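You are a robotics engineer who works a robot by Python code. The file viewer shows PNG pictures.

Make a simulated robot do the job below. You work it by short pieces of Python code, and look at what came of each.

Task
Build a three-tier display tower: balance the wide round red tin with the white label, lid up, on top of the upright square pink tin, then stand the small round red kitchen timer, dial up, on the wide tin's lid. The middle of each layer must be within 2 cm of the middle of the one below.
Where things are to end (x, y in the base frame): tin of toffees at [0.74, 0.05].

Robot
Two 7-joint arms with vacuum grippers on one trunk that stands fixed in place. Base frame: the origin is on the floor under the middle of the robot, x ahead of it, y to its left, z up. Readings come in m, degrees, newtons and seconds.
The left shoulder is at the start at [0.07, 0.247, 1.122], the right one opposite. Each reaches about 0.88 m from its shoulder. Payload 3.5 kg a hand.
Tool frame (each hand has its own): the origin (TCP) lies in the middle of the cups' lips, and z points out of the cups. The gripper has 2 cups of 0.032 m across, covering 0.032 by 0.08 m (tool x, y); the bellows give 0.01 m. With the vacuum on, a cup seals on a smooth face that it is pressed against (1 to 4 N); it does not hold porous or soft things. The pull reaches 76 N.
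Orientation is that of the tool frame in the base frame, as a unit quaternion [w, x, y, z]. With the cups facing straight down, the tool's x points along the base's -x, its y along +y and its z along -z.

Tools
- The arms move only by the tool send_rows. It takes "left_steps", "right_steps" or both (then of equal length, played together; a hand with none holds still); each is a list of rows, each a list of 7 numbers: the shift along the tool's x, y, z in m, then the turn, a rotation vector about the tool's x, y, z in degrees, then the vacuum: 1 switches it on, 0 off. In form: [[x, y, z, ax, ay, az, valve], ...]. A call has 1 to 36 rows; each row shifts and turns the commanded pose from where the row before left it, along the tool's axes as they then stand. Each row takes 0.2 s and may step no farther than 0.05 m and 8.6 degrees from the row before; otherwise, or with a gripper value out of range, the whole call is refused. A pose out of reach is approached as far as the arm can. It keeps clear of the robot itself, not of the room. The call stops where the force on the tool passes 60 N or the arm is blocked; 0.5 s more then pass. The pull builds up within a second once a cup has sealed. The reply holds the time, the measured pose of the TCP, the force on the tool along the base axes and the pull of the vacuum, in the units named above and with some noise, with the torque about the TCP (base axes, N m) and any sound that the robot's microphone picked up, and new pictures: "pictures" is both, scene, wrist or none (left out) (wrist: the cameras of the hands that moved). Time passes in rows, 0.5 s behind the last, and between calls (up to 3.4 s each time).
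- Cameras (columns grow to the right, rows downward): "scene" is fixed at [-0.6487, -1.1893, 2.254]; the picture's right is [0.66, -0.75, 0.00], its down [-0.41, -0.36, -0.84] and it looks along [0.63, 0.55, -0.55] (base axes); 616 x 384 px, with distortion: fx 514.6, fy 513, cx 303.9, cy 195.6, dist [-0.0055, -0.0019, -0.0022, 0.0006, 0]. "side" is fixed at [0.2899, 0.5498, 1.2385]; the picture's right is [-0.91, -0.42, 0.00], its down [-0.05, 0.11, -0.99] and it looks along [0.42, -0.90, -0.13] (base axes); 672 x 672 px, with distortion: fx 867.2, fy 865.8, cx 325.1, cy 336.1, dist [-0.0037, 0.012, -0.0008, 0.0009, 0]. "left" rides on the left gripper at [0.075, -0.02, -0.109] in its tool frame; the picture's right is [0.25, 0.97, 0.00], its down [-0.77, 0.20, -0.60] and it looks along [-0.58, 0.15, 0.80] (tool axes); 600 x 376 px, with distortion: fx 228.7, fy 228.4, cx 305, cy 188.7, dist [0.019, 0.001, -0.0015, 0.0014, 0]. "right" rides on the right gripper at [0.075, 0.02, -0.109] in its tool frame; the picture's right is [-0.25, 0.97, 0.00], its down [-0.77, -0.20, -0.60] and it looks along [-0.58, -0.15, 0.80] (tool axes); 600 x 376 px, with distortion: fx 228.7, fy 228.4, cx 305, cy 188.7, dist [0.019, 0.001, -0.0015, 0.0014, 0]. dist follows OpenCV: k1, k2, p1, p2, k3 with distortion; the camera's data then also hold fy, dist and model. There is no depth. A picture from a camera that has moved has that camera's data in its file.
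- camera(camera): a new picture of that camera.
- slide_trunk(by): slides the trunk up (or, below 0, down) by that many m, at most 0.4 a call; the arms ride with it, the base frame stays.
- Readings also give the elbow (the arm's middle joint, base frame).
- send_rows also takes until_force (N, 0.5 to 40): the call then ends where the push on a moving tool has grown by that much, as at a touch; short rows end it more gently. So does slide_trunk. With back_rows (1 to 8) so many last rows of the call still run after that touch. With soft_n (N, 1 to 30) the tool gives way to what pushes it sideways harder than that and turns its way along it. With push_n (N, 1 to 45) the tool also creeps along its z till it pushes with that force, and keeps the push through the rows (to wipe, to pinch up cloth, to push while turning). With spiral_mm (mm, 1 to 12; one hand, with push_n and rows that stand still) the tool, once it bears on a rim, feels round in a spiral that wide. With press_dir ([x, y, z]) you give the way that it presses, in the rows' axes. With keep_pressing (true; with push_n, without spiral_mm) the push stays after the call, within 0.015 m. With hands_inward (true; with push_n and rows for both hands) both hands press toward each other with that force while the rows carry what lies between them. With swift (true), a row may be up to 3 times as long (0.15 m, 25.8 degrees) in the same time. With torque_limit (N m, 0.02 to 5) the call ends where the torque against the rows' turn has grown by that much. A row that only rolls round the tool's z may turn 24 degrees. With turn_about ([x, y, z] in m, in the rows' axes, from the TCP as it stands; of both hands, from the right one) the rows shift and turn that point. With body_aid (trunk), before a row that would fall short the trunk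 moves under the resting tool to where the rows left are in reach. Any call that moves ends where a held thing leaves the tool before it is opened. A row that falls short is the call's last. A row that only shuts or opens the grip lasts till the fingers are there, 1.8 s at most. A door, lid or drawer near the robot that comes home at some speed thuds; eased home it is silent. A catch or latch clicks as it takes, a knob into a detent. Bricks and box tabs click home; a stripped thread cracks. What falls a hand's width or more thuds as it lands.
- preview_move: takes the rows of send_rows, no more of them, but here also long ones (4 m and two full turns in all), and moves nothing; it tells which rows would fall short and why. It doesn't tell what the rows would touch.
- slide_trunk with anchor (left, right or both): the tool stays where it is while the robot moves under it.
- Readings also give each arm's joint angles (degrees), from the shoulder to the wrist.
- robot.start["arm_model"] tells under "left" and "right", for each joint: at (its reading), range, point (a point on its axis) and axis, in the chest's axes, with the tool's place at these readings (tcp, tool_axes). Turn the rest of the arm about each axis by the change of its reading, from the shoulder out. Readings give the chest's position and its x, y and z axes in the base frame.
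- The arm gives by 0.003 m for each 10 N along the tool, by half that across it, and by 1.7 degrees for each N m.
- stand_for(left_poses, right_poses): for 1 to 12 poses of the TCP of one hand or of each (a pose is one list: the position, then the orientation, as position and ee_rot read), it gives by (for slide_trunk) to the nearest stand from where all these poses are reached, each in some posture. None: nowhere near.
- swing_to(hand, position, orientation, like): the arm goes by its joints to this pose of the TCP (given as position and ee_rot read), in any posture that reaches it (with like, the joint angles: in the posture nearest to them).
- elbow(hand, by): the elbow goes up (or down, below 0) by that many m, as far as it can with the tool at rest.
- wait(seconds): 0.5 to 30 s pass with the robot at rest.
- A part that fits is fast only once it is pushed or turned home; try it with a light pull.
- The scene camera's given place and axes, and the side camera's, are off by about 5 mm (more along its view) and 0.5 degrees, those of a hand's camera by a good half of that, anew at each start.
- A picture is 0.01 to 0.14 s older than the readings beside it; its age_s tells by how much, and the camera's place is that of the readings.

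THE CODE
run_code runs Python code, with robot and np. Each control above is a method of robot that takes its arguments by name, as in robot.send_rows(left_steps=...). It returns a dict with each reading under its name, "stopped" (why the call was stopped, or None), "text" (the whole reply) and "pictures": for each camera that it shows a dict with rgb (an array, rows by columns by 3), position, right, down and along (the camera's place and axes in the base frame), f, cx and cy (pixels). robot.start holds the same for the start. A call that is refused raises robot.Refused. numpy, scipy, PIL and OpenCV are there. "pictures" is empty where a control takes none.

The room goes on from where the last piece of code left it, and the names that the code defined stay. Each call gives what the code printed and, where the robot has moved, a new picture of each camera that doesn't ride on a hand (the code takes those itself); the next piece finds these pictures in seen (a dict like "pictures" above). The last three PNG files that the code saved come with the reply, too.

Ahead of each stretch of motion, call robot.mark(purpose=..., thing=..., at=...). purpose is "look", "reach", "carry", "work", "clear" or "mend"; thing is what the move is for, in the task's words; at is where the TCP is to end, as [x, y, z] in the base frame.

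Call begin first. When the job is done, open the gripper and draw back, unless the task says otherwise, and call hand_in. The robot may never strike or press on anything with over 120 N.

Request:
begin()

```text
The code runs in /workdir/runs/start0.
time: 0.0
left_position: [0.4475, 0.0988, 1.2437]
left_ee_rot: [0.0, 0.001, 1.0, 0.001]
left_force: [-0.4, 0.1, -0.8]
left_moment: [0.05, -0.03, 0.03]
left_pull: 0.0
left_joint angles: [166.6, 3.8, 40.5, 91.6, 50.9, -75.2, -10.7]
left_elbow: [0.1767, 0.2501, 1.4652]
right_position: [0.4796, -0.3374, 1.2877]
right_ee_rot: [0.0, 0.0, 1.0, 0.0]
right_force: [-0.5, -0.8, -1.3]
right_moment: [0.0, 0.02, 0.01]
right_pull: 0.0
right_joint angles: [167.8, 3.5, -0.6, 80.3, 51.4, -85.8, -52.6]
right_elbow: [0.1765, -0.2685, 1.4642]
trunk travel left (down, up): [-0.618, 0.222]
chest position: [0.0007, -0.0005, 1.1225]
chest axes: [[1.0, -0.0002, -0.0001], [0.0002, 1.0, 0.0001], [0.0001, -0.0001, 1.0]]
at 0 s; pictures: scene, side
```

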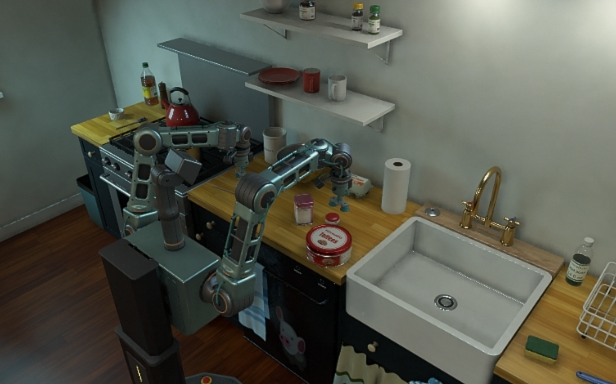

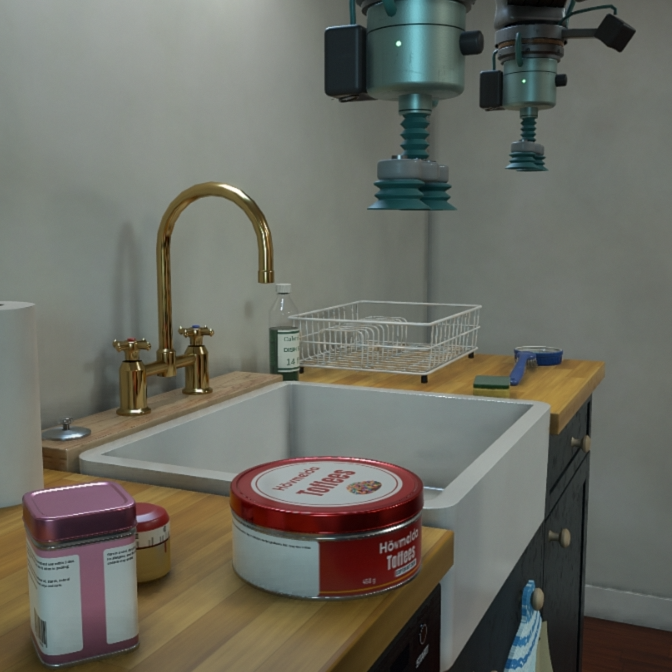

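```python
from PIL import Image
import cv2, json
print({k:(v if k not in ('pictures','text') else None) for k,v in robot.start.items()})
P={}
for c in ['scene','side','left','right']:
    r=robot.camera(camera=c)
    P[c]=r['pictures'][c]
    print(c,{k:v for k,v in P[c].items() if k!='rgb'})
def up(img,box,s,name):
    im=Image.fromarray(img).crop(box)
    im=im.resize((int(im.width*s),int(im.height*s)),Image.BICUBIC); im.save(name)
up(P['scene']['rgb'],(250,130,420,290),6,'a.png')
up(P['left']['rgb'],(0,0,600,376),2,'b.png')
up(P['right']['rgb'],(0,0,600,376),2,'c.png')
```

```text
{'stopped': None, 'text': None, 'time': 0.0, 'left_position': [0.4475, 0.0988, 1.2437], 'left_ee_rot': [0.0, 0.001, 1.0, 0.001], 'left_force': [-0.4, 0.1, -0.8], 'left_moment': [0.05, -0.03, 0.03], 'left_pull': 0.0, 'left_joint angles': [166.6, 3.8, 40.5, 91.6, 50.9, -75.2, -10.7], 'left_elbow': [0.1767, 0.2501, 1.4652], 'right_position': [0.4796, -0.3374, 1.2877], 'right_ee_rot': [0.0, 0.0, 1.0, 0.0], 'right_force': [-0.5, -0.8, -1.3], 'right_moment': [0.0, 0.02, 0.01], 'right_pull': 0.0, 'right_joint angles': [167.8, 3.5, -0.6, 80.3, 51.4, -85.8, -52.6], 'right_elbow': [0.1765, -0.2685, 1.4642], 'trunk travel left (down, up)': [-0.618, 0.222], 'chest position': [0.0007, -0.0005, 1.1225], 'chest axes': [[1.0, -0.0002, -0.0001], [0.0002, 1.0, 0.0001], [0.0001, -0.0001, 1.0]], 'pictures': None, 'arm_model': {'left': {'at': [166.59, 3.76, 40.51, 91.58, 50.88, -75.16, -10.67], 'range': [[-66.0, 170.0], [-23.0, 147.0], [-147.0, 147.0], [2.0, 144.0], [-84.0, 84.0], [-115.0, 115.0], [-172.0, 172.0]], 'point': [[0.0699, 0.1743, 0.0001], [0.0699, 0.2468, 0.0001], [0.0947, 0.2538, 0.1041], [0.1758, 0.2501, 0.3426], [0.3738, 0.0852, 0.3314], [0.4476, 0.0991, 0.3114], [0.4476, 0.0991, 0.2564]], 'axis':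 [[0.0, -1.0, 0.0001], [-0.9728, 0.0, 0.2318], [-0.2313, -0.0657, -0.9707], [0.6203, 0.7586, -0.1992], [0.2519, 0.0479, 0.9666], [0.185, -0.9827, 0.0005], [0.0002, 0.0005, 1.0]], 'slides': [False, False, False, False, False, False, False], 'tcp': [0.4476, 0.099, 0.1214], 'tool_axes': [[-1.0, 0.0001, 0.0002], [0.0001, 1.0, -0.0005], [-0.0002, -0.0005, -1.0]]}, 'right': {'at': [167.79, 3.46, -0.58, 80.34, 51.41, -85.83, -52.62], 'range': [[-66.0, 170.0], [-23.0, 147.0], [-147.0, 147.0], [2.0, 144.0], [-84.0, 84.0], [-115.0, 115.0], [-172.0, 172.0]], 'point': [[0.0699, -0.1741, 0.0001], [0.0699, -0.2467, 0.0001], [0.0925, -0.2531, 0.1047], [0.1756, -0.2685, 0.342], [0.4327, -0.2754, 0.3615], [0.4798, -0.337, 0.3558], [0.4798, -0.337, 0.3008]], 'axis': [[0.0, -1.0, 0.0001], [0.9774, 0.0, -0.2114], [0.211, -0.0603, 0.9756], [0.0226, 0.9981, 0.0568], [-0.044, 0.0577, -0.9974], [-0.7948, -0.6069, -0.0001], [0.0002, -0.0001, -1.0]], 'slides': [False, False, False, False, False, False, False], 'tcp': [0.4798, -0.337, 0.1658], 'tool_axes': [[-1.0, 0.0002, -0.0002], [0.0002, 1.0, -0.0001], [0.0002, -0.0001, -1.0]]}}}
scene {'position': array([-0.6487, -1.1893,  2.254 ]), 'right': array([ 0.6591, -0.7521,  0.    ]), 'down': array([-0.4124, -0.3614, -0.8362]), 'along': array([ 0.6289,  0.5511, -0.5484]), 'f': 514.6, 'cx': 303.9, 'cy': 195.6, 'fy': 513.0, 'dist': array([-0.0055, -0.0019, -0.0022,  0.0006,  0.    ]), 'model': 'radial', 'age_s': 0.097}
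side {'position': array([0.2899, 0.5498, 1.2385]), 'right': array([-0.9082, -0.4185,  0.    ]), 'down': array([-0.0529,  0.1147, -0.992 ]), 'along': array([ 0.4152, -0.9009, -0.1263]), 'f': 867.2, 'cx': 325.1, 'cy': 336.1, 'fy': 865.8, 'dist': array([-0.0037,  0.012 , -0.0008,  0.0009,  0.    ]), 'model': 'radial', 'age_s': 0.084}
left {'position': array([0.3721, 0.0785, 1.3538]), 'right': array([-0.2525,  0.9676,  0.    ]), 'down': array([0.7702, 0.2009, 0.6054]), 'along': array([ 0.5857,  0.1529, -0.796 ]), 'f': 228.7, 'cx': 305.0, 'cy': 188.7, 'fy': 228.4, 'dist': array([ 0.019 ,  0.001 , -0.0015,  0.0014,  0.    ]), 'model': 'radial', 'age_s': 0.065}
right {'position': array([ 0.4048, -0.318 ,  1.3983]), 'right': array([0.254 , 0.9672, 0.001 ]), 'down': array([ 0.7709, -0.2031,  0.6038]), 'along': array([ 0.5841, -0.1527, -0.7972]), 'f': 228.7, 'cx': 305.0, 'cy': 188.7, 'fy': 228.4, 'dist': array([ 0.019 ,  0.001 , -0.0015,  0.0014,  0.    ]), 'model': 'radial', 'age_s': 0.095}
at 0 s; pictures: a.png, b.png, c.png
```

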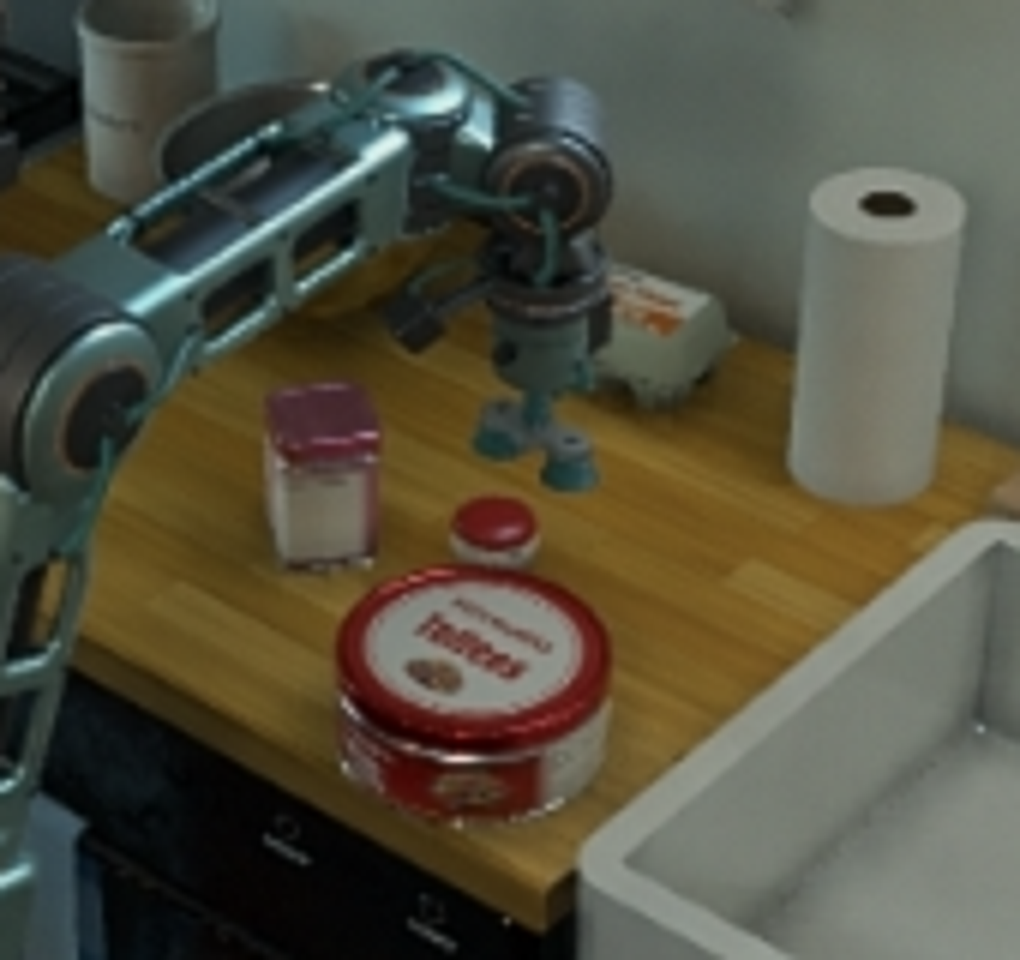

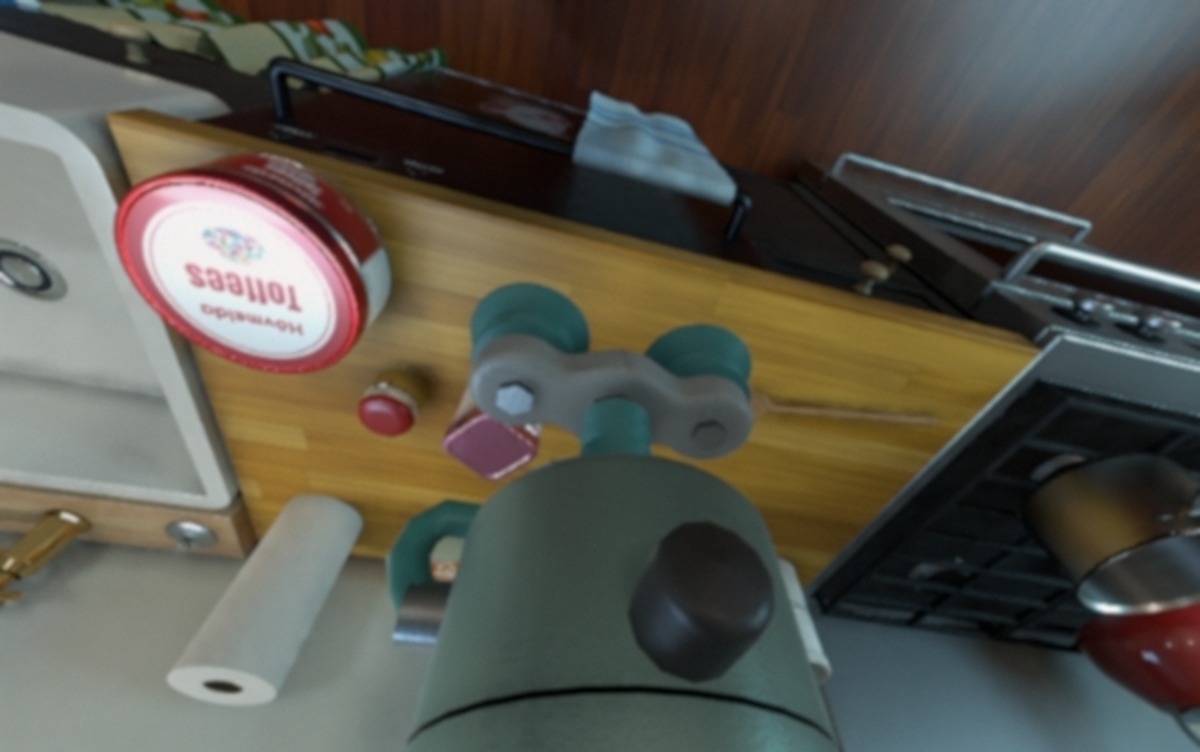

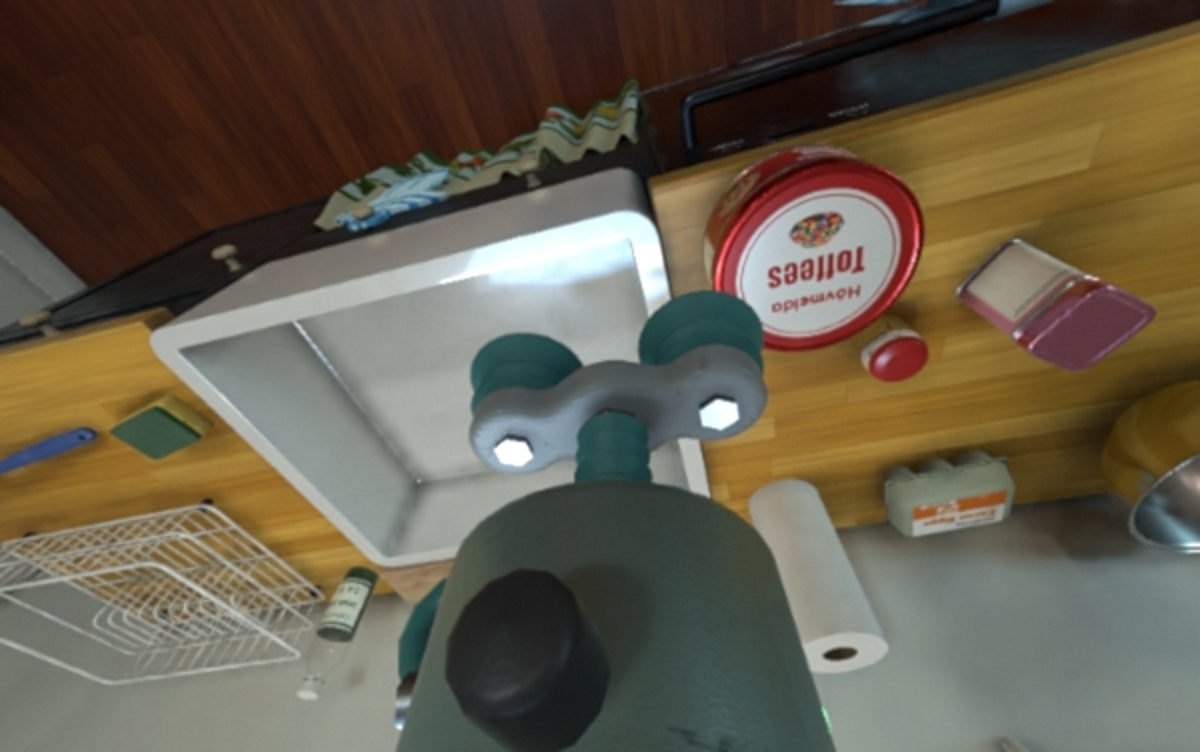

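```python
def proj(c,X):
    X=np.atleast_2d(np.array(X,float))-c['position']
    x=X@c['right']/(X@c['along']); y=X@c['down']/(X@c['along'])
    k1,k2,p1,p2,k3=c['dist']; r2=x*x+y*y; f=1+k1*r2+k2*r2**2+k3*r2**3
    xd=x*f+2*p1*x*y+p2*(r2+2*x*x); yd=y*f+p1*(r2+2*y*y)+2*p2*x*y
    return np.stack([c['f']*xd+c['cx'],c['fy']*yd+c['cy']],1)
def ray(c,uv):
    K=np.array([[c['f'],0,c['cx']],[0,c['fy'],c['cy']],[0,0,1]])
    p=cv2.undistortPoints(np.array(uv,float).reshape(-1,1,2),K,np.array(c['dist'],float)).reshape(-1,2)
    d=p[:,:1]*c['right']+p[:,1:]*c['down']+c['along']
    return d/np.linalg.norm(d,axis=1,keepdims=True)
def onz(c,uv,z):
    d=ray(c,uv); return c['position']+d*((z-c['position'][2])/d[:,2:])
def tri(obs):
    A=np.zeros((3,3));b=np.zeros(3)
    for c,uv in obs:
        d=ray(c,uv)[0]; M=np.eye(3)-np.outer(d,d); A+=M; b+=M@c['position']
    X=np.linalg.solve(A,b)
    return X,[np.round(proj(c,X)[0]-uv,1) for c,uv in obs]
from PIL import ImageDraw
def zoom(c,box,s,name,curves=(),grid=10):
    im=Image.fromarray(c['rgb']).crop(box); im=im.resize((im.width*s,im.height*s),Image.BICUBIC)
    d=ImageDraw.Draw(im)
    if grid:
        for u in range((box[0]//grid+1)*grid,box[2],grid):
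            x=(u-box[0]+.5)*s; d.line([x,0,x,8],fill='cyan'); d.text((x+2,8),str(u),fill='cyan')
        for v in range((box[1]//grid+1)*grid,box[3],grid):
            y=(v-box[1]+.5)*s; d.line([0,y,8,y],fill='cyan'); d.text((10,y-4),str(v),fill='cyan')
    for X in curves:
        p=(proj(c,X)-box[:2]+.5)*s
        for q in p: d.ellipse([q[0]-1,q[1]-1,q[0]+1,q[1]+1],fill=(0,255,0))
    if name: im.save(name)
    return im
print('toffee',tri([(P['scene'],(250+473/6-.5,130+650/6-.5)),(P['side'],(327,481)),(P['left'],(118,136)),(P['right'],(408.5,130))]))
print('timer',tri([(P['scene'],(250+495/6-.5,130+518/6-.5)),(P['left'],(192,207)),(P['right'],(449,179))]))
print('pink',tri([(P['scene'],(250+323/6-.5,130+413/6-.5)),(P['side'],(78,498)),(P['left'],(245,223)),(P['right'],(546,163.5))]))
zoom(P['side'],(0,440,220,672),5,'a.png')
zoom(P['side'],(215,440,445,620),5,'b.png')
zoom(P['right'],(340,60,600,210),5,'c.png')
```

```text
toffee (array([ 0.62268017, -0.18632006,  0.99177958]), [array([-3.4,  0.1]), array([4.2, 3.4]), array([-0.3,  5.9]), array([-6.1,  3.1])])
timer (array([ 0.78325263, -0.08314793,  0.96261076]), [array([-2.2,  0.5]), array([-0.1,  2.2]), array([-4. ,  1.3])])
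pink (array([0.73423248, 0.04213522, 1.02793016]), [array([-2.8, -0.5]), array([-0.4,  2.5]), array([-2.2,  2.1]), array([-7.2,  1.7])])
at 0 s; pictures: a.png, b.png, c.png
```

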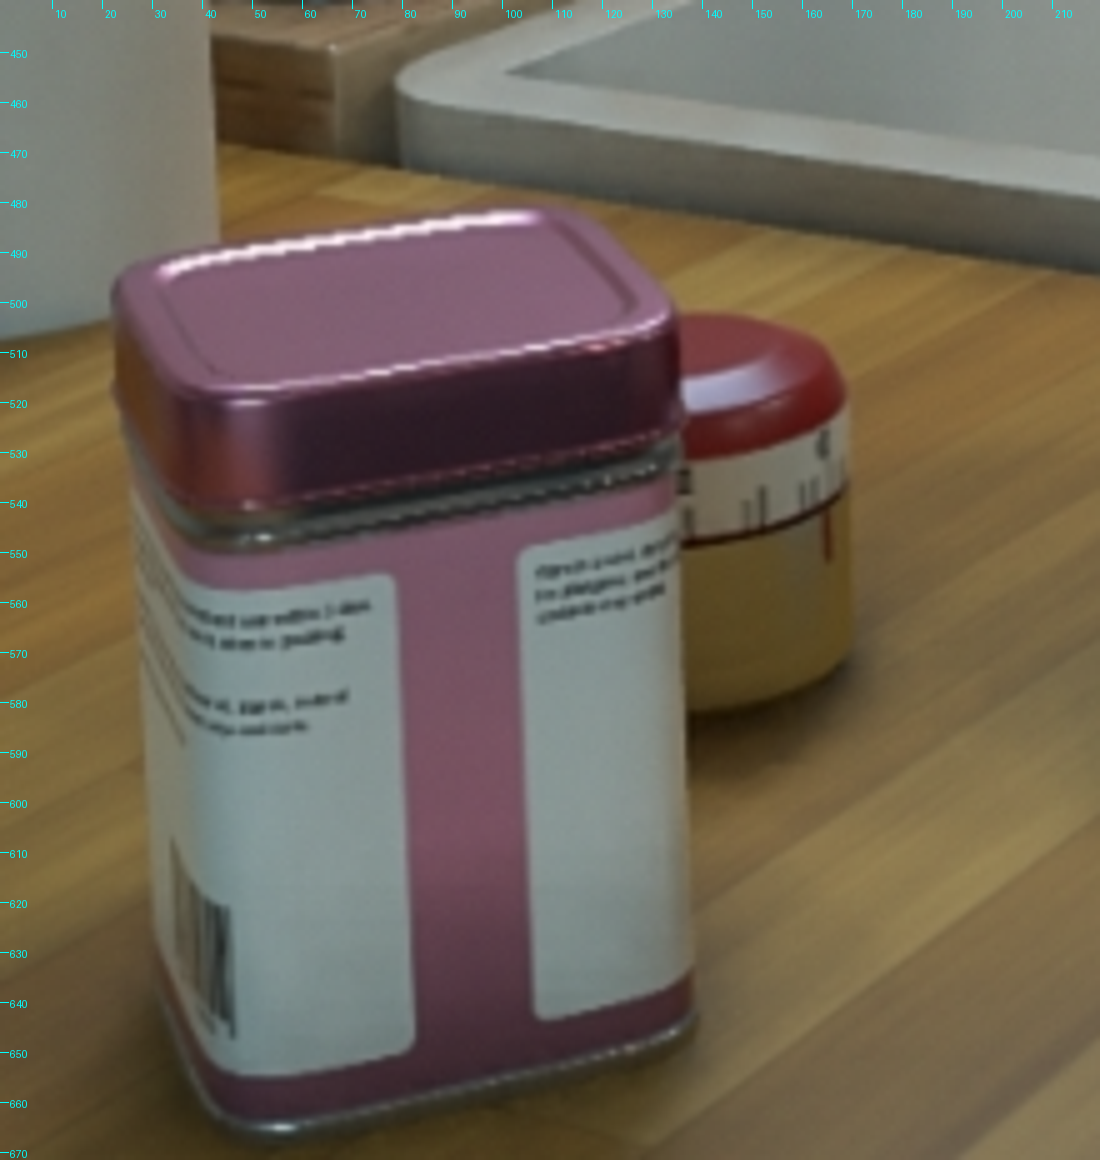

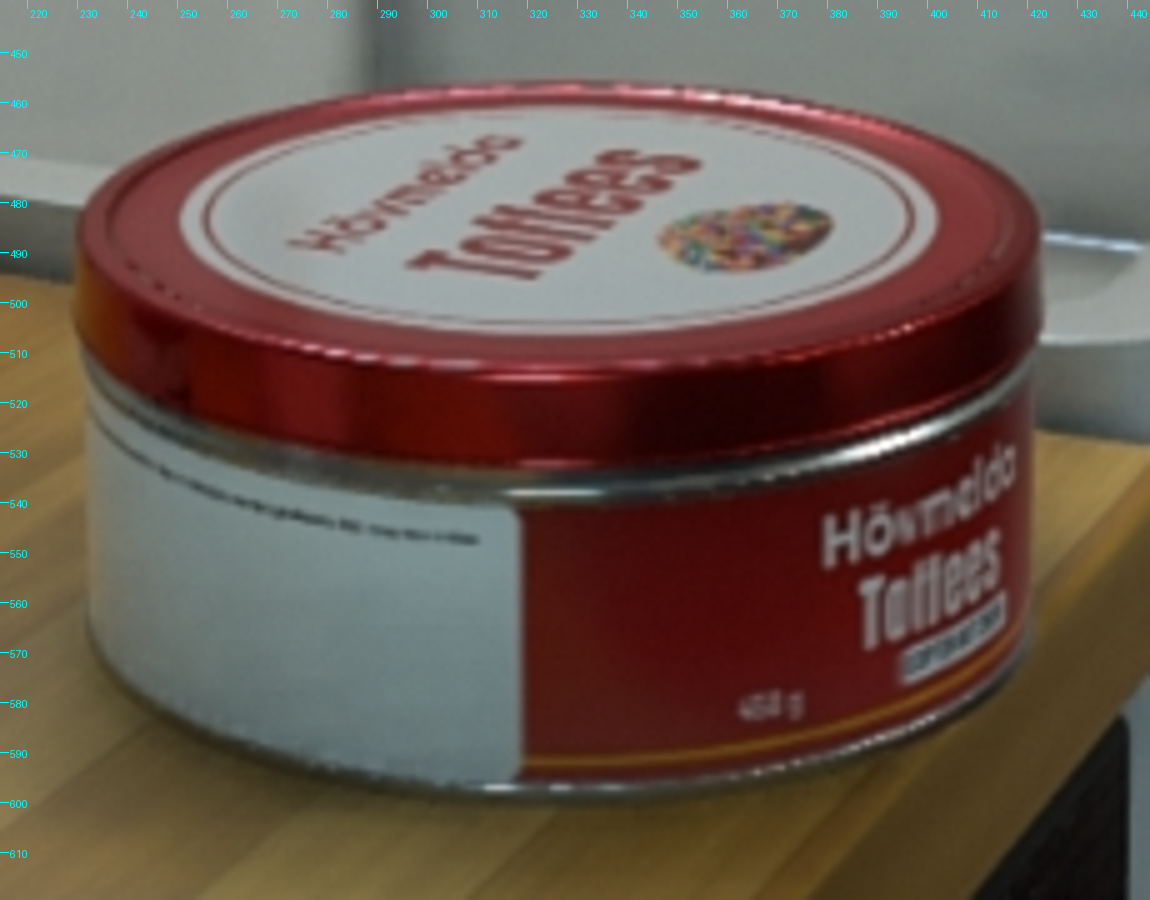

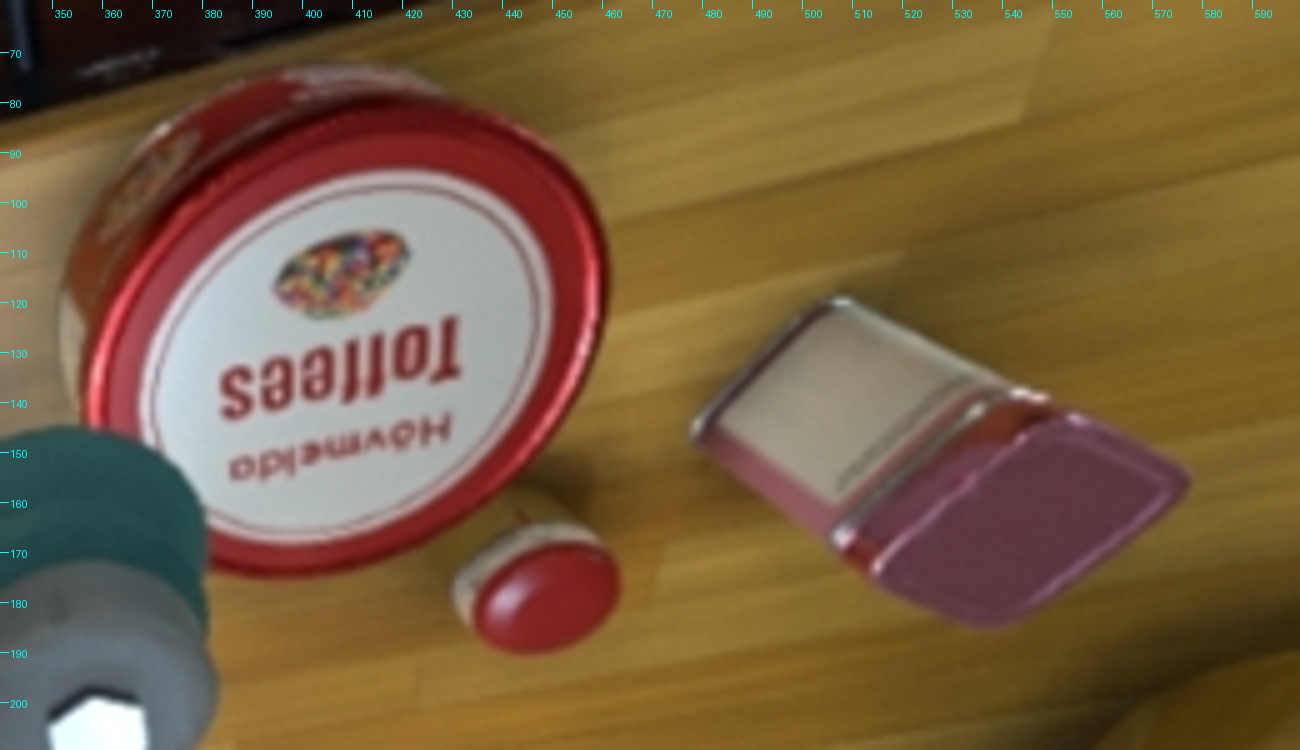

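```python
# average several still frames for less grain
A={}
for c in ['scene','side','left','right']:
    fr=[robot.camera(camera=c)['pictures'][c] for i in range(4)]
    A[c]=dict(fr[0]); A[c]['rgb']=np.mean([f['rgb'] for f in fr],0).round().astype(np.uint8)
    for k in ['position','right','down','along']: A[c][k]=np.mean([f[k] for f in fr],0)
    print(c,[f['position'] for f in fr])
zoom(A['left'],(45,50,290,255),5,'a.png')
zoom(A['scene'],(285,180,365,290),10,'b.png',grid=5)
zoom(A['side'],(350,100,570,230),5,'c.png')
```

```text
scene [array([-0.6487, -1.1893,  2.254 ]), array([-0.6487, -1.1893,  2.254 ]), array([-0.6487, -1.1893,  2.254 ]), array([-0.6487, -1.1893,  2.254 ])]
side [array([0.2899, 0.5498, 1.2385]), array([0.2899, 0.5498, 1.2385]), array([0.2899, 0.5498, 1.2385]), array([0.2899, 0.5498, 1.2385])]
left [array([0.3721, 0.0785, 1.3538]), array([0.3721, 0.0785, 1.3538]), array([0.3721, 0.0785, 1.3538]), array([0.3721, 0.0785, 1.3538])]
right [array([ 0.4048, -0.318 ,  1.3983]), array([ 0.4048, -0.318 ,  1.3983]), array([ 0.4048, -0.318 ,  1.3983]), array([ 0.4048, -0.318 ,  1.3983])]
at 0 s; pictures: a.png, b.png, c.png
```

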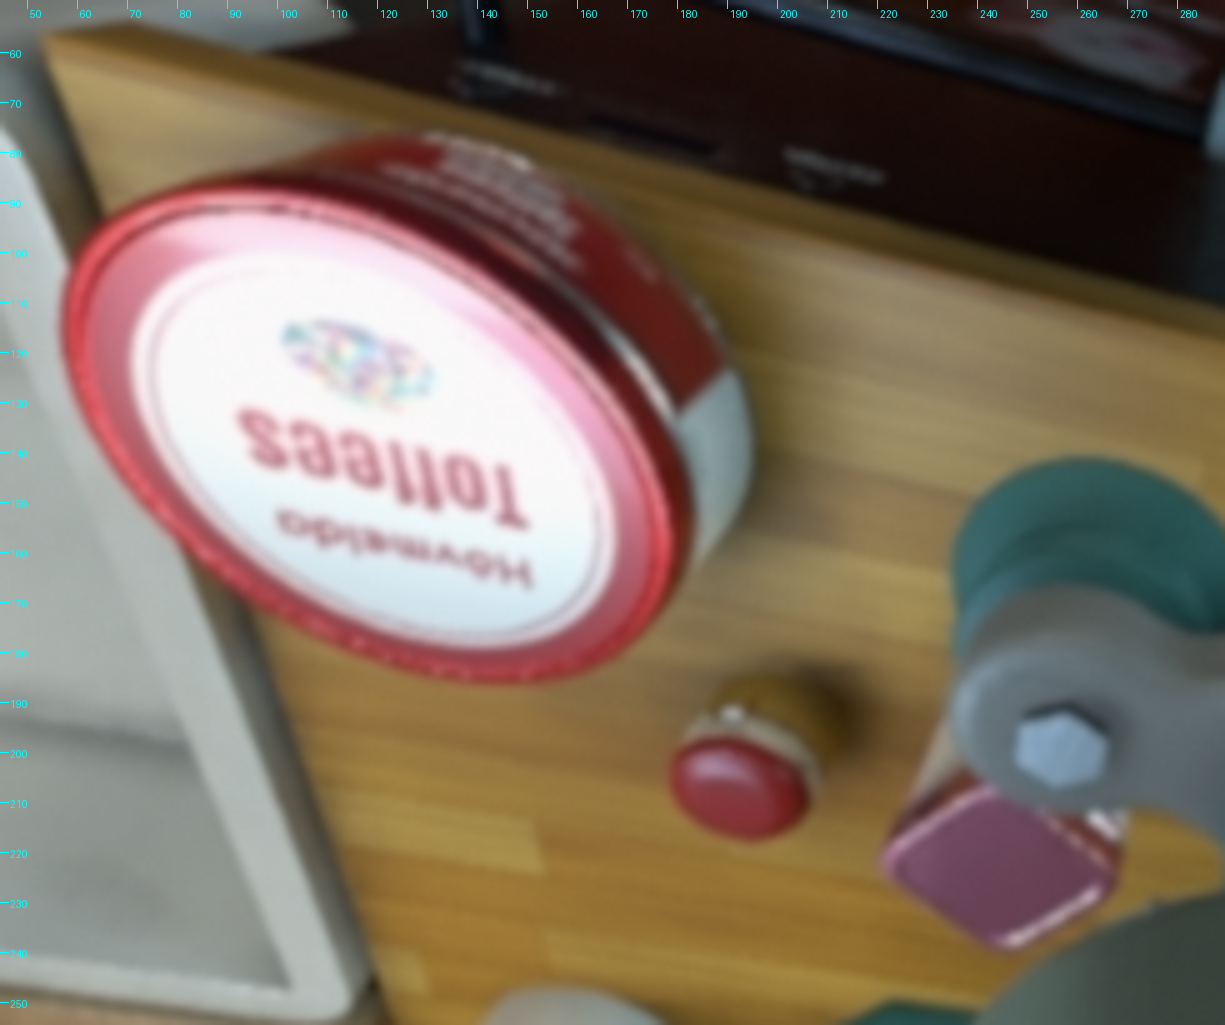

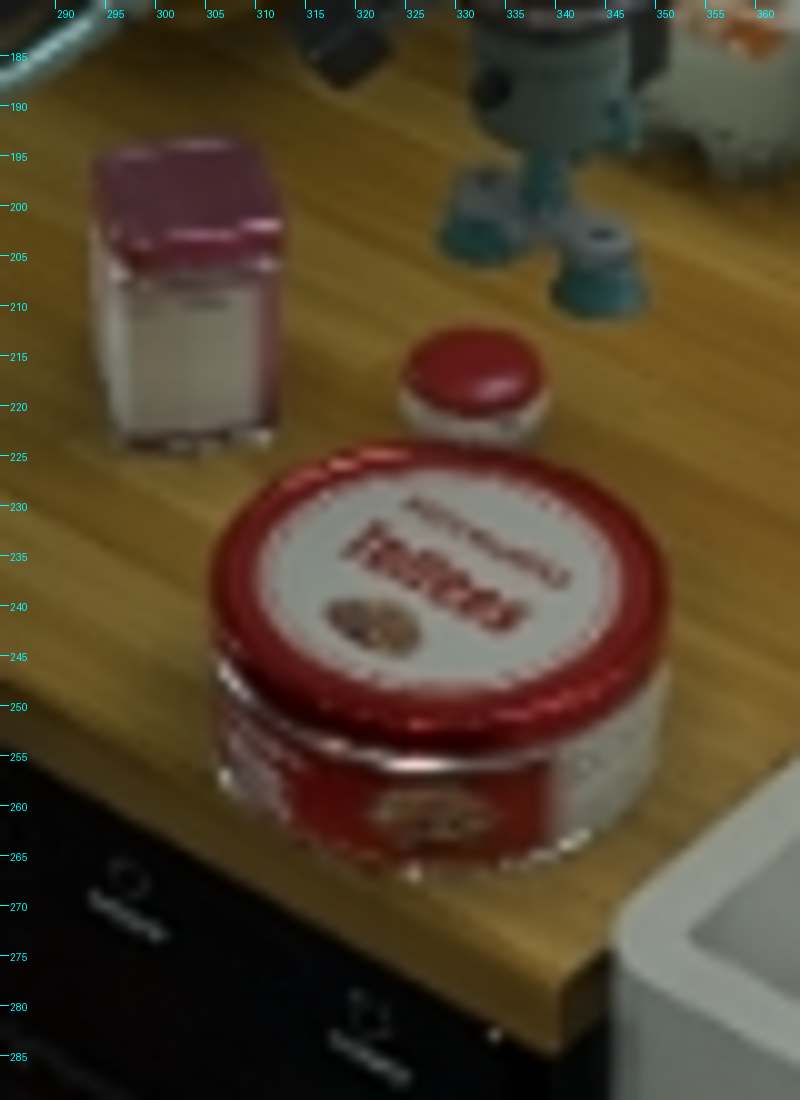

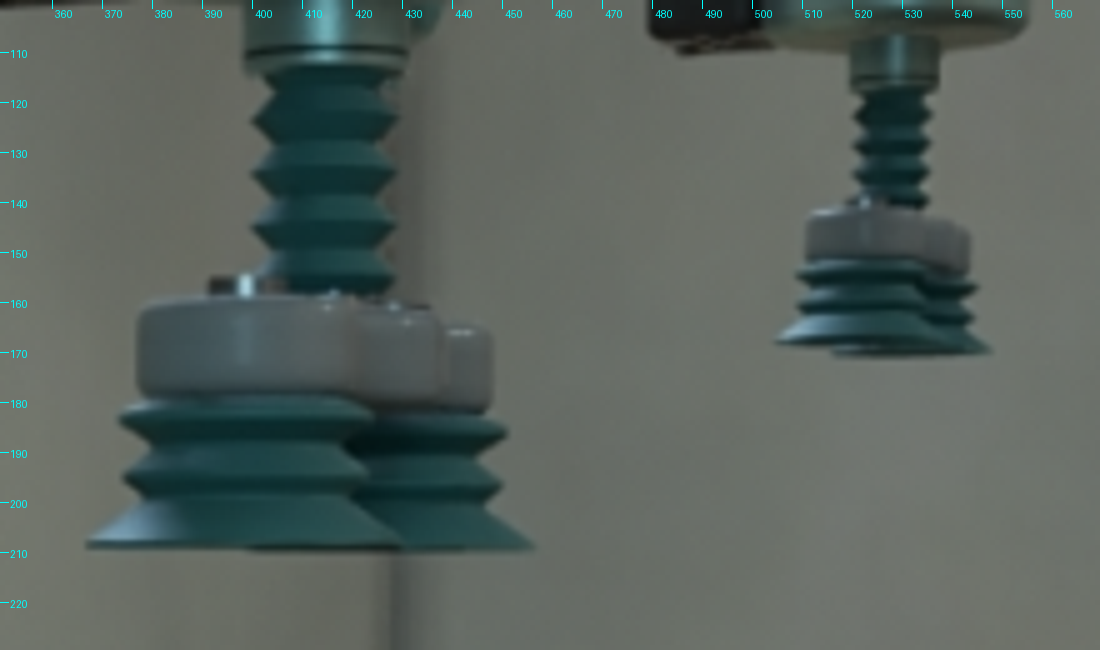

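```python
from scipy.optimize import least_squares
from scipy.spatial.transform import Rotation as Rot
from scipy import ndimage as ndi
def circ(x,y,z,r,n=90):
    t=np.linspace(0,2*np.pi,n,endpoint=False); return np.stack([x+r*np.cos(t),y+r*np.sin(t),np.full(n,z)],1)
def rrect(x,y,z,a,b,r,th,n=10):
    pts=[]
    for i,(sx,sy) in enumerate([(1,1),(-1,1),(-1,-1),(1,-1)]):
        t=np.linspace(i*np.pi/2,(i+1)*np.pi/2,n)
        pts+=list(zip(sx*(a-r)+r*np.cos(t),sy*(b-r)+r*np.sin(t)))
    p=np.array(pts)@np.array([[np.cos(th),np.sin(th)],[-np.sin(th),np.cos(th)]])
    return np.c_[p+[x,y],np.full(len(p),z)]
def dense(X,k=6):
    Y=np.roll(X,-1,0); return np.concatenate([X+(Y-X)*t for t in np.arange(k)/k])
def adj(c,e):
    R=Rot.from_rotvec(e[3:]).as_matrix(); d=dict(c); d['position']=c['position']+e[:3]
    for k in ['right','down','along']: d[k]=R@c[k]
    return d
from scipy.spatial import ConvexHull
def hulld(c,X,uv):
    h=ConvexHull(proj(c,X)); return (np.array(uv,float)@h.equations[:,:2].T+h.equations[:,2]).max(1)
def Z(box,s,pts): return np.array(pts,float)/s-.5+box[:2]
# label outline by threshold
def label_pts(c,seed,thr,ch=1,box=None,excl=None):
    s=5; im=np.array(Image.fromarray(c['rgb']).crop(box).resize(((box[2]-box[0])*s,(box[3]-box[1])*s),Image.BICUBIC)).astype(float)
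    m=(im[...,1]>thr)
    m=ndi.binary_closing(m,iterations=3)
    l,n=ndi.label(m); k=l[int((seed[1]-box[1])*s),int((seed[0]-box[0])*s)]
    ys,xs=np.nonzero(l==k); p=np.c_[xs,ys]+.5; p=p[ConvexHull(p).vertices]
    return Z(box,s,p)
LB={}
LB['side']=label_pts(A['side'],(330,499),95,box=(215,440,445,620))
LB['right']=label_pts(A['right'],(430,110),110,box=(340,60,600,210))
LB['right']=LB['right'][~((LB['right'][:,0]<383)&(LB['right'][:,1]>146))]
LB['scene']=label_pts(A['scene'],(331,245),80,box=(285,180,365,290))
LB['left']=Z((45,50),5,[(131,370),(140,318),(170,278),(145,430),(190,500),(250,562),(330,615),(410,643),(480,649),(550,633),(600,590),(615,535),(603,475),(570,418)])
for k in LB: print(k,len(LB[k]))
feat={
 'candy':{'side':Z((215,440),5,(746,236)),'right':Z((340,60),5,(342,274)),'left':Z((45,50),5,(357,364)),'scene':Z((285,180),10,(374,627))},
 'Tcorner':{'side':Z((215,440),5,(407,268)),'right':Z((340,60),5,(462,377)),'left':Z((45,50),5,(529,529))},
 'corner':{'left':Z((45,50),5,(42,40)),'scene':Z((285,180),10,(560,985)),'right':Z((0,0),2,(650,187))},
}
sb=(0,440);rb=(340,60);lb=(45,50);cb=(285,180)
pinkS={'side':Z(sb,5,[(112,295),(125,272),(160,255),(300,232),(450,211),(540,206),(590,220),(630,258),(670,297),(681,330),(683,400),(111,380)]),
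 'right':Z(rb,5,[(1191,482),(1170,457),(1120,429),(1080,410),(1165,520),(1100,568),(1040,610),(990,629),(940,618),(890,591),(860,568)]),
 'left':Z(lb,5,[(879,862),(900,888),(950,922),(1005,951),(1050,933),(1095,905),(1120,868),(897,822)]),
 'scene':Z(cb,10,[(92,165),(110,148),(170,140),(235,135),(262,155),(283,215),(284,245),(93,205)])}
pinkB={'side':Z(sb,5,[(160,1000),(185,1065),(215,1120),(270,1140),(350,1130),(500,1090),(650,1048),(696,1020)]),
 'right':Z(rb,5,[(688,432),(720,388),(770,337),(815,301),(840,295)]),
 'scene':Z(cb,10,[(125,448),(190,450),(260,446),(279,430),(98,385)])}
tofB={'side':Z((215,440),5,[(88,630),(130,690),(220,742),(350,781),(560,799),(750,783),(900,738),(1000,680),(1030,635)]),
 'left':Z(lb,5,[(430,130),(520,153),(620,220),(700,295),(745,380),(755,440)]),
 'right':Z(rb,5,[(57,310),(85,215),(160,125),(240,80),(330,62)]),
 'scene':Z(cb,10,[(220,785),(300,852),(415,878),(520,868),(590,842),(655,770)])}
tofL={'side':Z((215,440),5,[(76,240),(100,192),(200,132),(350,95),(560,79),(750,92),(900,126),(1010,182),(1040,235),(1043,310),(75,310)]),
 'left':Z(lb,5,[(60,320),(80,235),(150,190),(90,430),(180,545),(300,635),(400,672),(500,685),(600,662),(670,605)]),
 'right':Z(rb,5,[(610,275),(590,190),(530,125),(595,360),(540,450),(450,527),(370,565),(280,579)]),
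 'scene':Z(cb,10,[(209,590),(240,515),(320,458),(420,438),(560,463),(640,525),(670,600)])}
timR={'side':Z(sb,5,[(700,313),(750,315),(800,331),(830,355),(846,390)]),
 'right':Z(rb,5,[(620,585),(607,620),(570,647),(525,655),(487,641)]),
 'left':Z(lb,5,[(669,780),(682,812),(715,835),(755,842),(793,829)]),
 'scene':Z(cb,10,[(404,370),(425,338),(472,324),(520,335),(546,370)])}
timB={'side':Z(sb,5,[(851,440),(853,520),(855,620),(843,665),(800,695),(750,711),(700,715)]),
 'right':Z(rb,5,[(453,590)]),'scene':Z(cb,10,[(399,405),(551,405)]),'left':Z(lb,5,[(770,676),(730,686),(835,740)])}
LT=np.array([0.4475,0.0988,1.2437]);RT=np.array([0.4796,-0.3374,1.2877])
cupobs=[('side',LT+[0,.024,0],(397.9,208.5)),('side',LT-[0,.024,0],(427.7,209.1)),('side',RT+[0,.024,0],(521.3,168.2)),('side',RT-[0,.024,0],(531.7,169.9)),
 ('scene',RT+[0,.024,0],(332.9,202.9)),('scene',RT-[0,.024,0],(344.3,208.5))]
cupsil=[('left',LT-[0,.024,0],np.r_[Z(lb,5,[(951,565),(975,505),(1030,467),(1090,457),(1160,472),(1215,512)]),Z((0,0),2,[(588,335)])]),
 ('left',LT+[0,.024,0],Z((0,0),2,[(655,341),(698,324),(735,335),(751,362)])),
 ('right',RT+[0,.024,0],np.r_[Z(rb,5,[(10,433),(70,426),(140,443),(190,485),(207,530)]),Z((0,0),2,[(641,335),(660,307)])]),
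 ('right',RT-[0,.024,0],Z((0,0),2,[(471,375),(485,347),(525,334),(565,345)]))]
cams=['scene','side','left','right']
names='tx ty tz rl rt rb zc px py pz pa pb pr pth mx my mz mr'.split()
x0=np.r_[np.zeros(24),[.622,-.186,.99,.073,.092,.09,.91,.736,.045,1.03,.037,.037,.012,-.6,.783,-.083,.965,.03]]
fx0=np.concatenate([tri([(A[k],v) for k,v in f.items()])[0] for f in feat.values()])
x0=np.r_[x0,fx0]
def timer_shape(x,y,zt,zb,r):
    return np.r_[circ(x,y,zt,r*.62,40),circ(x,y,zt-.004,r*.86,40),circ(x,y,zt-.012,r*.97,40),circ(x,y,zt-.02,r,40),circ(x,y,zb+.004,r,40),circ(x,y,zb,r*.92,40)]
def shapes(g):
    return dict(label=circ(g['tx'],g['ty'],g['tz']-.001,g['rl']),
     tofL=np.r_[circ(g['tx'],g['ty'],g['tz'],g['rt']-.001),circ(g['tx'],g['ty'],g['tz']-.002,g['rt']),circ(g['tx'],g['ty'],g['tz']-.017,g['rt'])],
     tofB=np.r_[circ(g['tx'],g['ty'],g['zc']+.001,g['rb']),circ(g['tx'],g['ty'],g['zc']+.03,g['rb'])],
     pinkS=np.r_[rrect(g['px'],g['py'],g['pz'],g['pa']-.001,g['pb']-.001,g['pr'],g['pth']),rrect(g['px'],g['py'],g['pz']-.002,g['pa'],g['pb'],g['pr'],g['pth']),rrect(g['px'],g['py'],g['pz']-.017,g['pa'],g['pb'],g['pr'],g['pth'])],
     pinkB=np.r_[rrect(g['px'],g['py'],g['zc']+.001,g['pa']-.0005,g['pb']-.0005,g['pr'],g['pth']),rrect(g['px'],g['py'],g['zc']+.03,g['pa']-.001,g['pb']-.001,g['pr'],g['pth'])],
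     tim=timer_shape(g['mx'],g['my'],g['mz'],g['zc'],g['mr']))
sig={'scene':.4,'side':.6,'left':.6,'right':.6}
def res(x,rep=False):
    C={k:adj(A[k],x[6*i:6*i+6]) for i,k in enumerate(cams)}
    g=dict(zip(names,x[24:])); S=shapes(g); out=[]
    for i,k in enumerate(cams):
        s=1 if i<2 else .6
        out.append(('prior'+k,x[6*i:6*i+6]/(np.r_[[.005]*3,[np.radians(.45)]*3]*s)))
    for nm,ob in [('label',LB),('tofL',tofL),('tofB',tofB),('pinkS',pinkS),('pinkB',pinkB),('tim',timR),('tim',timB)]:
        for k,uv in ob.items(): out.append((nm+k,hulld(C[k],S[nm],uv)/sig[k]*min(1,(12/len(uv))**.5)))
    for j,(n,f) in enumerate(feat.items()):
        X=x[24+len(names)+3*j:][:3]
        for k,uv in f.items(): out.append((n+k,(proj(C[k],X)[0]-uv)/sig[k]/1.5))
    for k,X,uv in cupobs: out.append(('cup'+k,(proj(C[k],X)[0]-uv)/.7))
    for k,X,uv in cupsil: out.append(('cupsil'+k,hulld(C[k],circ(*X,.016),uv)/1.2))
    if rep:
        for n,r in out: print(n,np.round(np.sqrt(np.mean(r**2)),2),end='; ')
        return C,g,S
    return np.concatenate([r for n,r in out])
sol=least_squares(res,x0,x_scale=.01,loss='soft_l1')
C,g,S=res(sol.x,True)
cov=np.linalg.inv(sol.jac.T@sol.jac); sd=np.sqrt(np.diag(cov))
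print(); print({k:(round(v,4),round(s,4)) for (k,v),s in zip(g.items(),sd[24:])})
print(np.round(sol.x[:24].reshape(4,6)*[1000,1000,1000,57.3,57.3,57.3],2)); print(sol.x[-9:])
zoom(C['side'],(0,440,445,672),3,'a.png',curves=S.values())
zoom(C['right'],(340,60,600,210),5,'b.png',curves=S.values())
zoom(C['left'],(45,50,290,255),4,'c.png',curves=S.values())
```

```text
side 93
right 84
scene 43
left 14
priorscene 0.47; priorside 0.54; priorleft 0.79; priorright 1.35; labelside 0.19; labelright 0.15; labelscene 0.18; labelleft 0.96; tofLside 1.08; tofLleft 1.09; tofLright 0.97; tofLscene 0.73; tofBside 0.51; tofBleft 1.03; tofBright 0.5; tofBscene 0.82; pinkSside 0.54; pinkSright 0.9; pinkSleft 0.45; pinkSscene 0.35; pinkBside 0.84; pinkBright 0.91; pinkBscene 0.55; timside 0.62; timright 0.23; timleft 0.28; timscene 0.22; timside 0.85; timright 2.58; timscene 0.86; timleft 2.07; candyside 0.21; candyright 0.27; candyleft 0.4; candyscene 0.4; Tcornerside 0.28; Tcornerright 0.47; Tcornerleft 0.13; cornerleft 0.5; cornerscene 0.32; cornerright 1.41; cupside 0.25; cupside 0.5; cupside 0.44; cupside 0.32; cupscene 0.55; cupscene 0.4; cupsilleft 0.27; cupsilleft 0.23; cupsilright 0.27; cupsilright 0.37; 
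{'tx': (np.float64(0.6307), np.float64(0.0009)), 'ty': (np.float64(-0.181), np.float64(0.0009)), 'tz': (np.float64(0.9881), np.float64(0.001)), 'rl': (np.float64(0.073), np.float64(0.0003)), 'rt': (np.float64(0.0924), np.float64(0.0004)), 'rb': (np.float64(0.0921), np.float64(0.0004)), 'zc': (np.float64(0.9088), np.float64(0.0014)), 'px': (np.float64(0.7373), np.float64(0.0013)), 'py': (np.float64(0.0461), np.float64(0.0011)), 'pz': (np.float64(1.0249), np.float64(0.0011)), 'pa': (np.float64(0.0382), np.float64(0.0005)), 'pb': (np.float64(0.0381), np.float64(0.0003)), 'pr': (np.float64(0.0153), np.float64(0.0012)), 'pth': (np.float64(-0.6428), np.float64(0.0123)), 'mx': (np.float64(0.7811), np.float64(0.0014)), 'my': (np.float64(-0.0804), np.float64(0.0011)), 'mz': (np.float64(0.9708), np.float64(0.0013)), 'mr': (np.float64(0.0314), np.float64(0.0005))}
[[-3.35  2.3  -1.38  0.3   0.18  0.05]
 [-0.46  3.41 -0.39  0.46 -0.03  0.19]
 [ 5.01  0.78 -2.28 -0.04  0.11  0.08]
 [ 4.63 -1.31 -8.62 -0.07 -0.01  0.02]]
[ 0.59122495 -0.18078696  0.98754285  0.64159259 -0.13736075  0.98742016
  0.54410372 -0.31273949  0.90611393]
at 0 s; pictures: a.png, b.png, c.png
```

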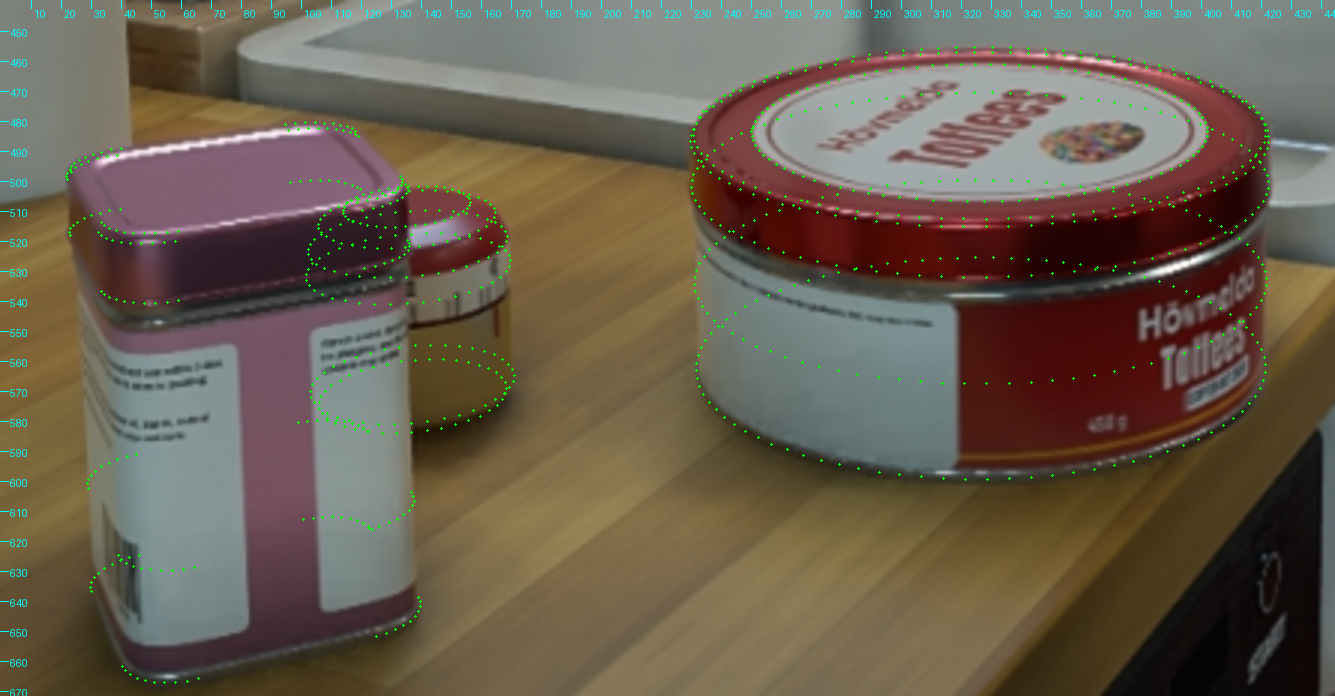

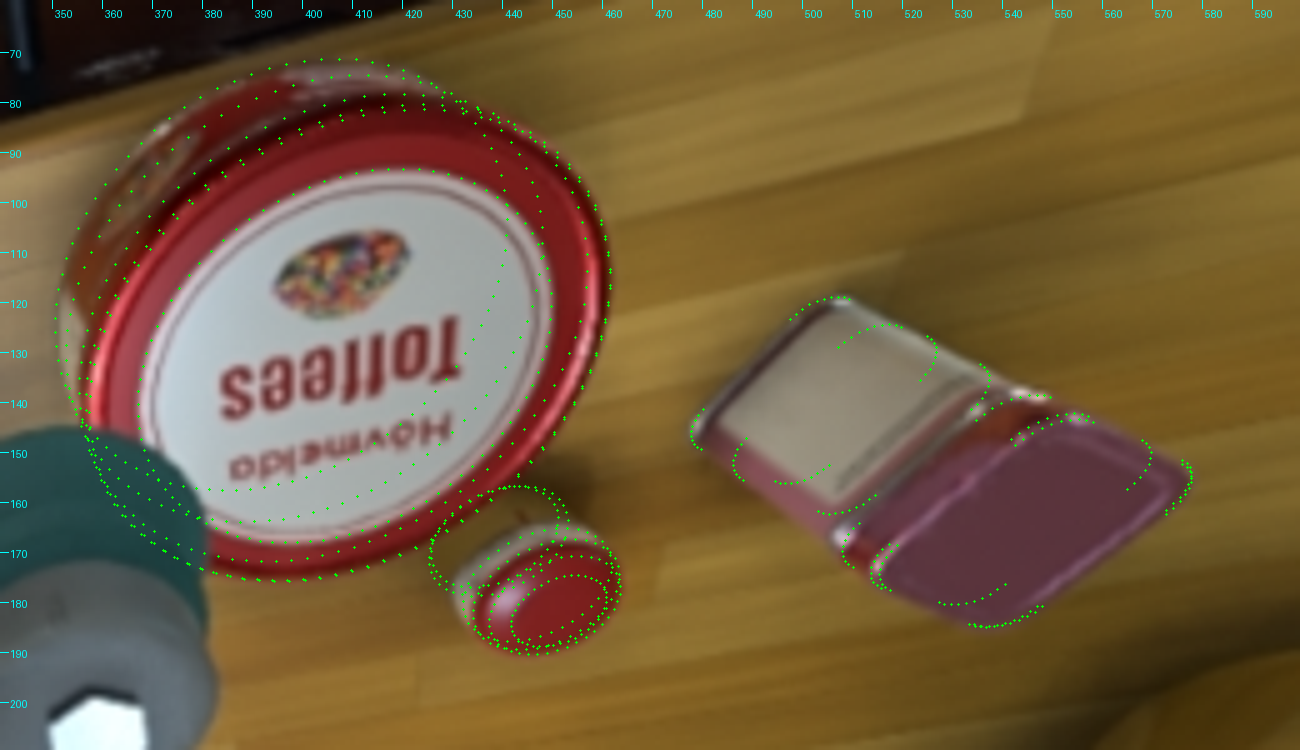

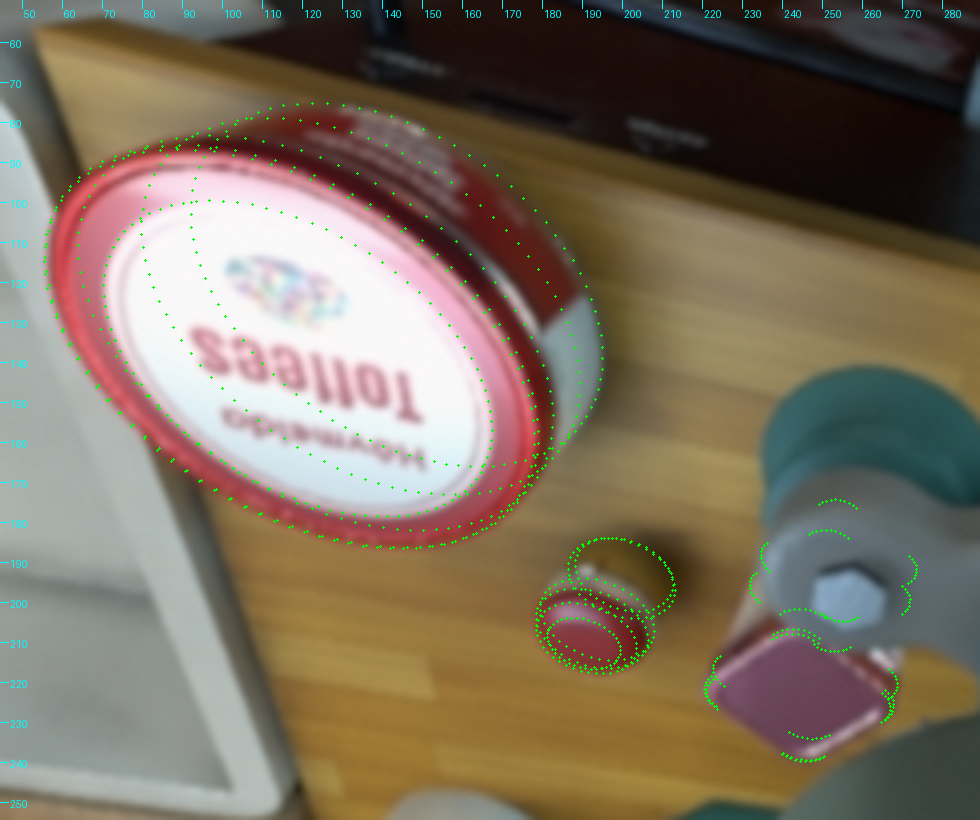

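```python
R0=Rot.from_quat([0,1,0,0])
def Rz(yaw): return Rot.from_euler('z',yaw,degrees=True)*R0
def wq(R): q=R.as_quat(); return [float(q[3]),float(q[0]),float(q[1]),float(q[2])]
def qR(q): return Rot.from_quat([q[1],q[2],q[3],q[0]])
def pose(p,yaw=0): return [float(v) for v in p]+wq(Rz(yaw))
tests={'tof':[.631,-.181,.985],'tofup':[.631,-.181,1.13],'place':[.738,.047,1.10],'placeup':[.738,.047,1.14],'tim':[.781,-.104,.968],'timplace':[.738,.023,1.165],'timplaceup':[.738,.023,1.2]}
for h in ['left','right']:
    for n,p in tests.items():
        try:
            r=robot.stand_for(**{h+'_poses':[pose(p)]}); print(h,n,r['text'])
        except robot.Refused as e: print(h,n,'ref',e)
```

```text
left tof by: None
left tofup by: None
left place by: None
left placeup by: None
left tim by: None
left timplace by: None
left timplaceup by: None
right tof by: 0.0
right tofup by: 0.2
right place by: None
right placeup by: None
right tim by: None
right timplace by: None
right timplaceup by: None
at 0 s; pictures: scene, side
```

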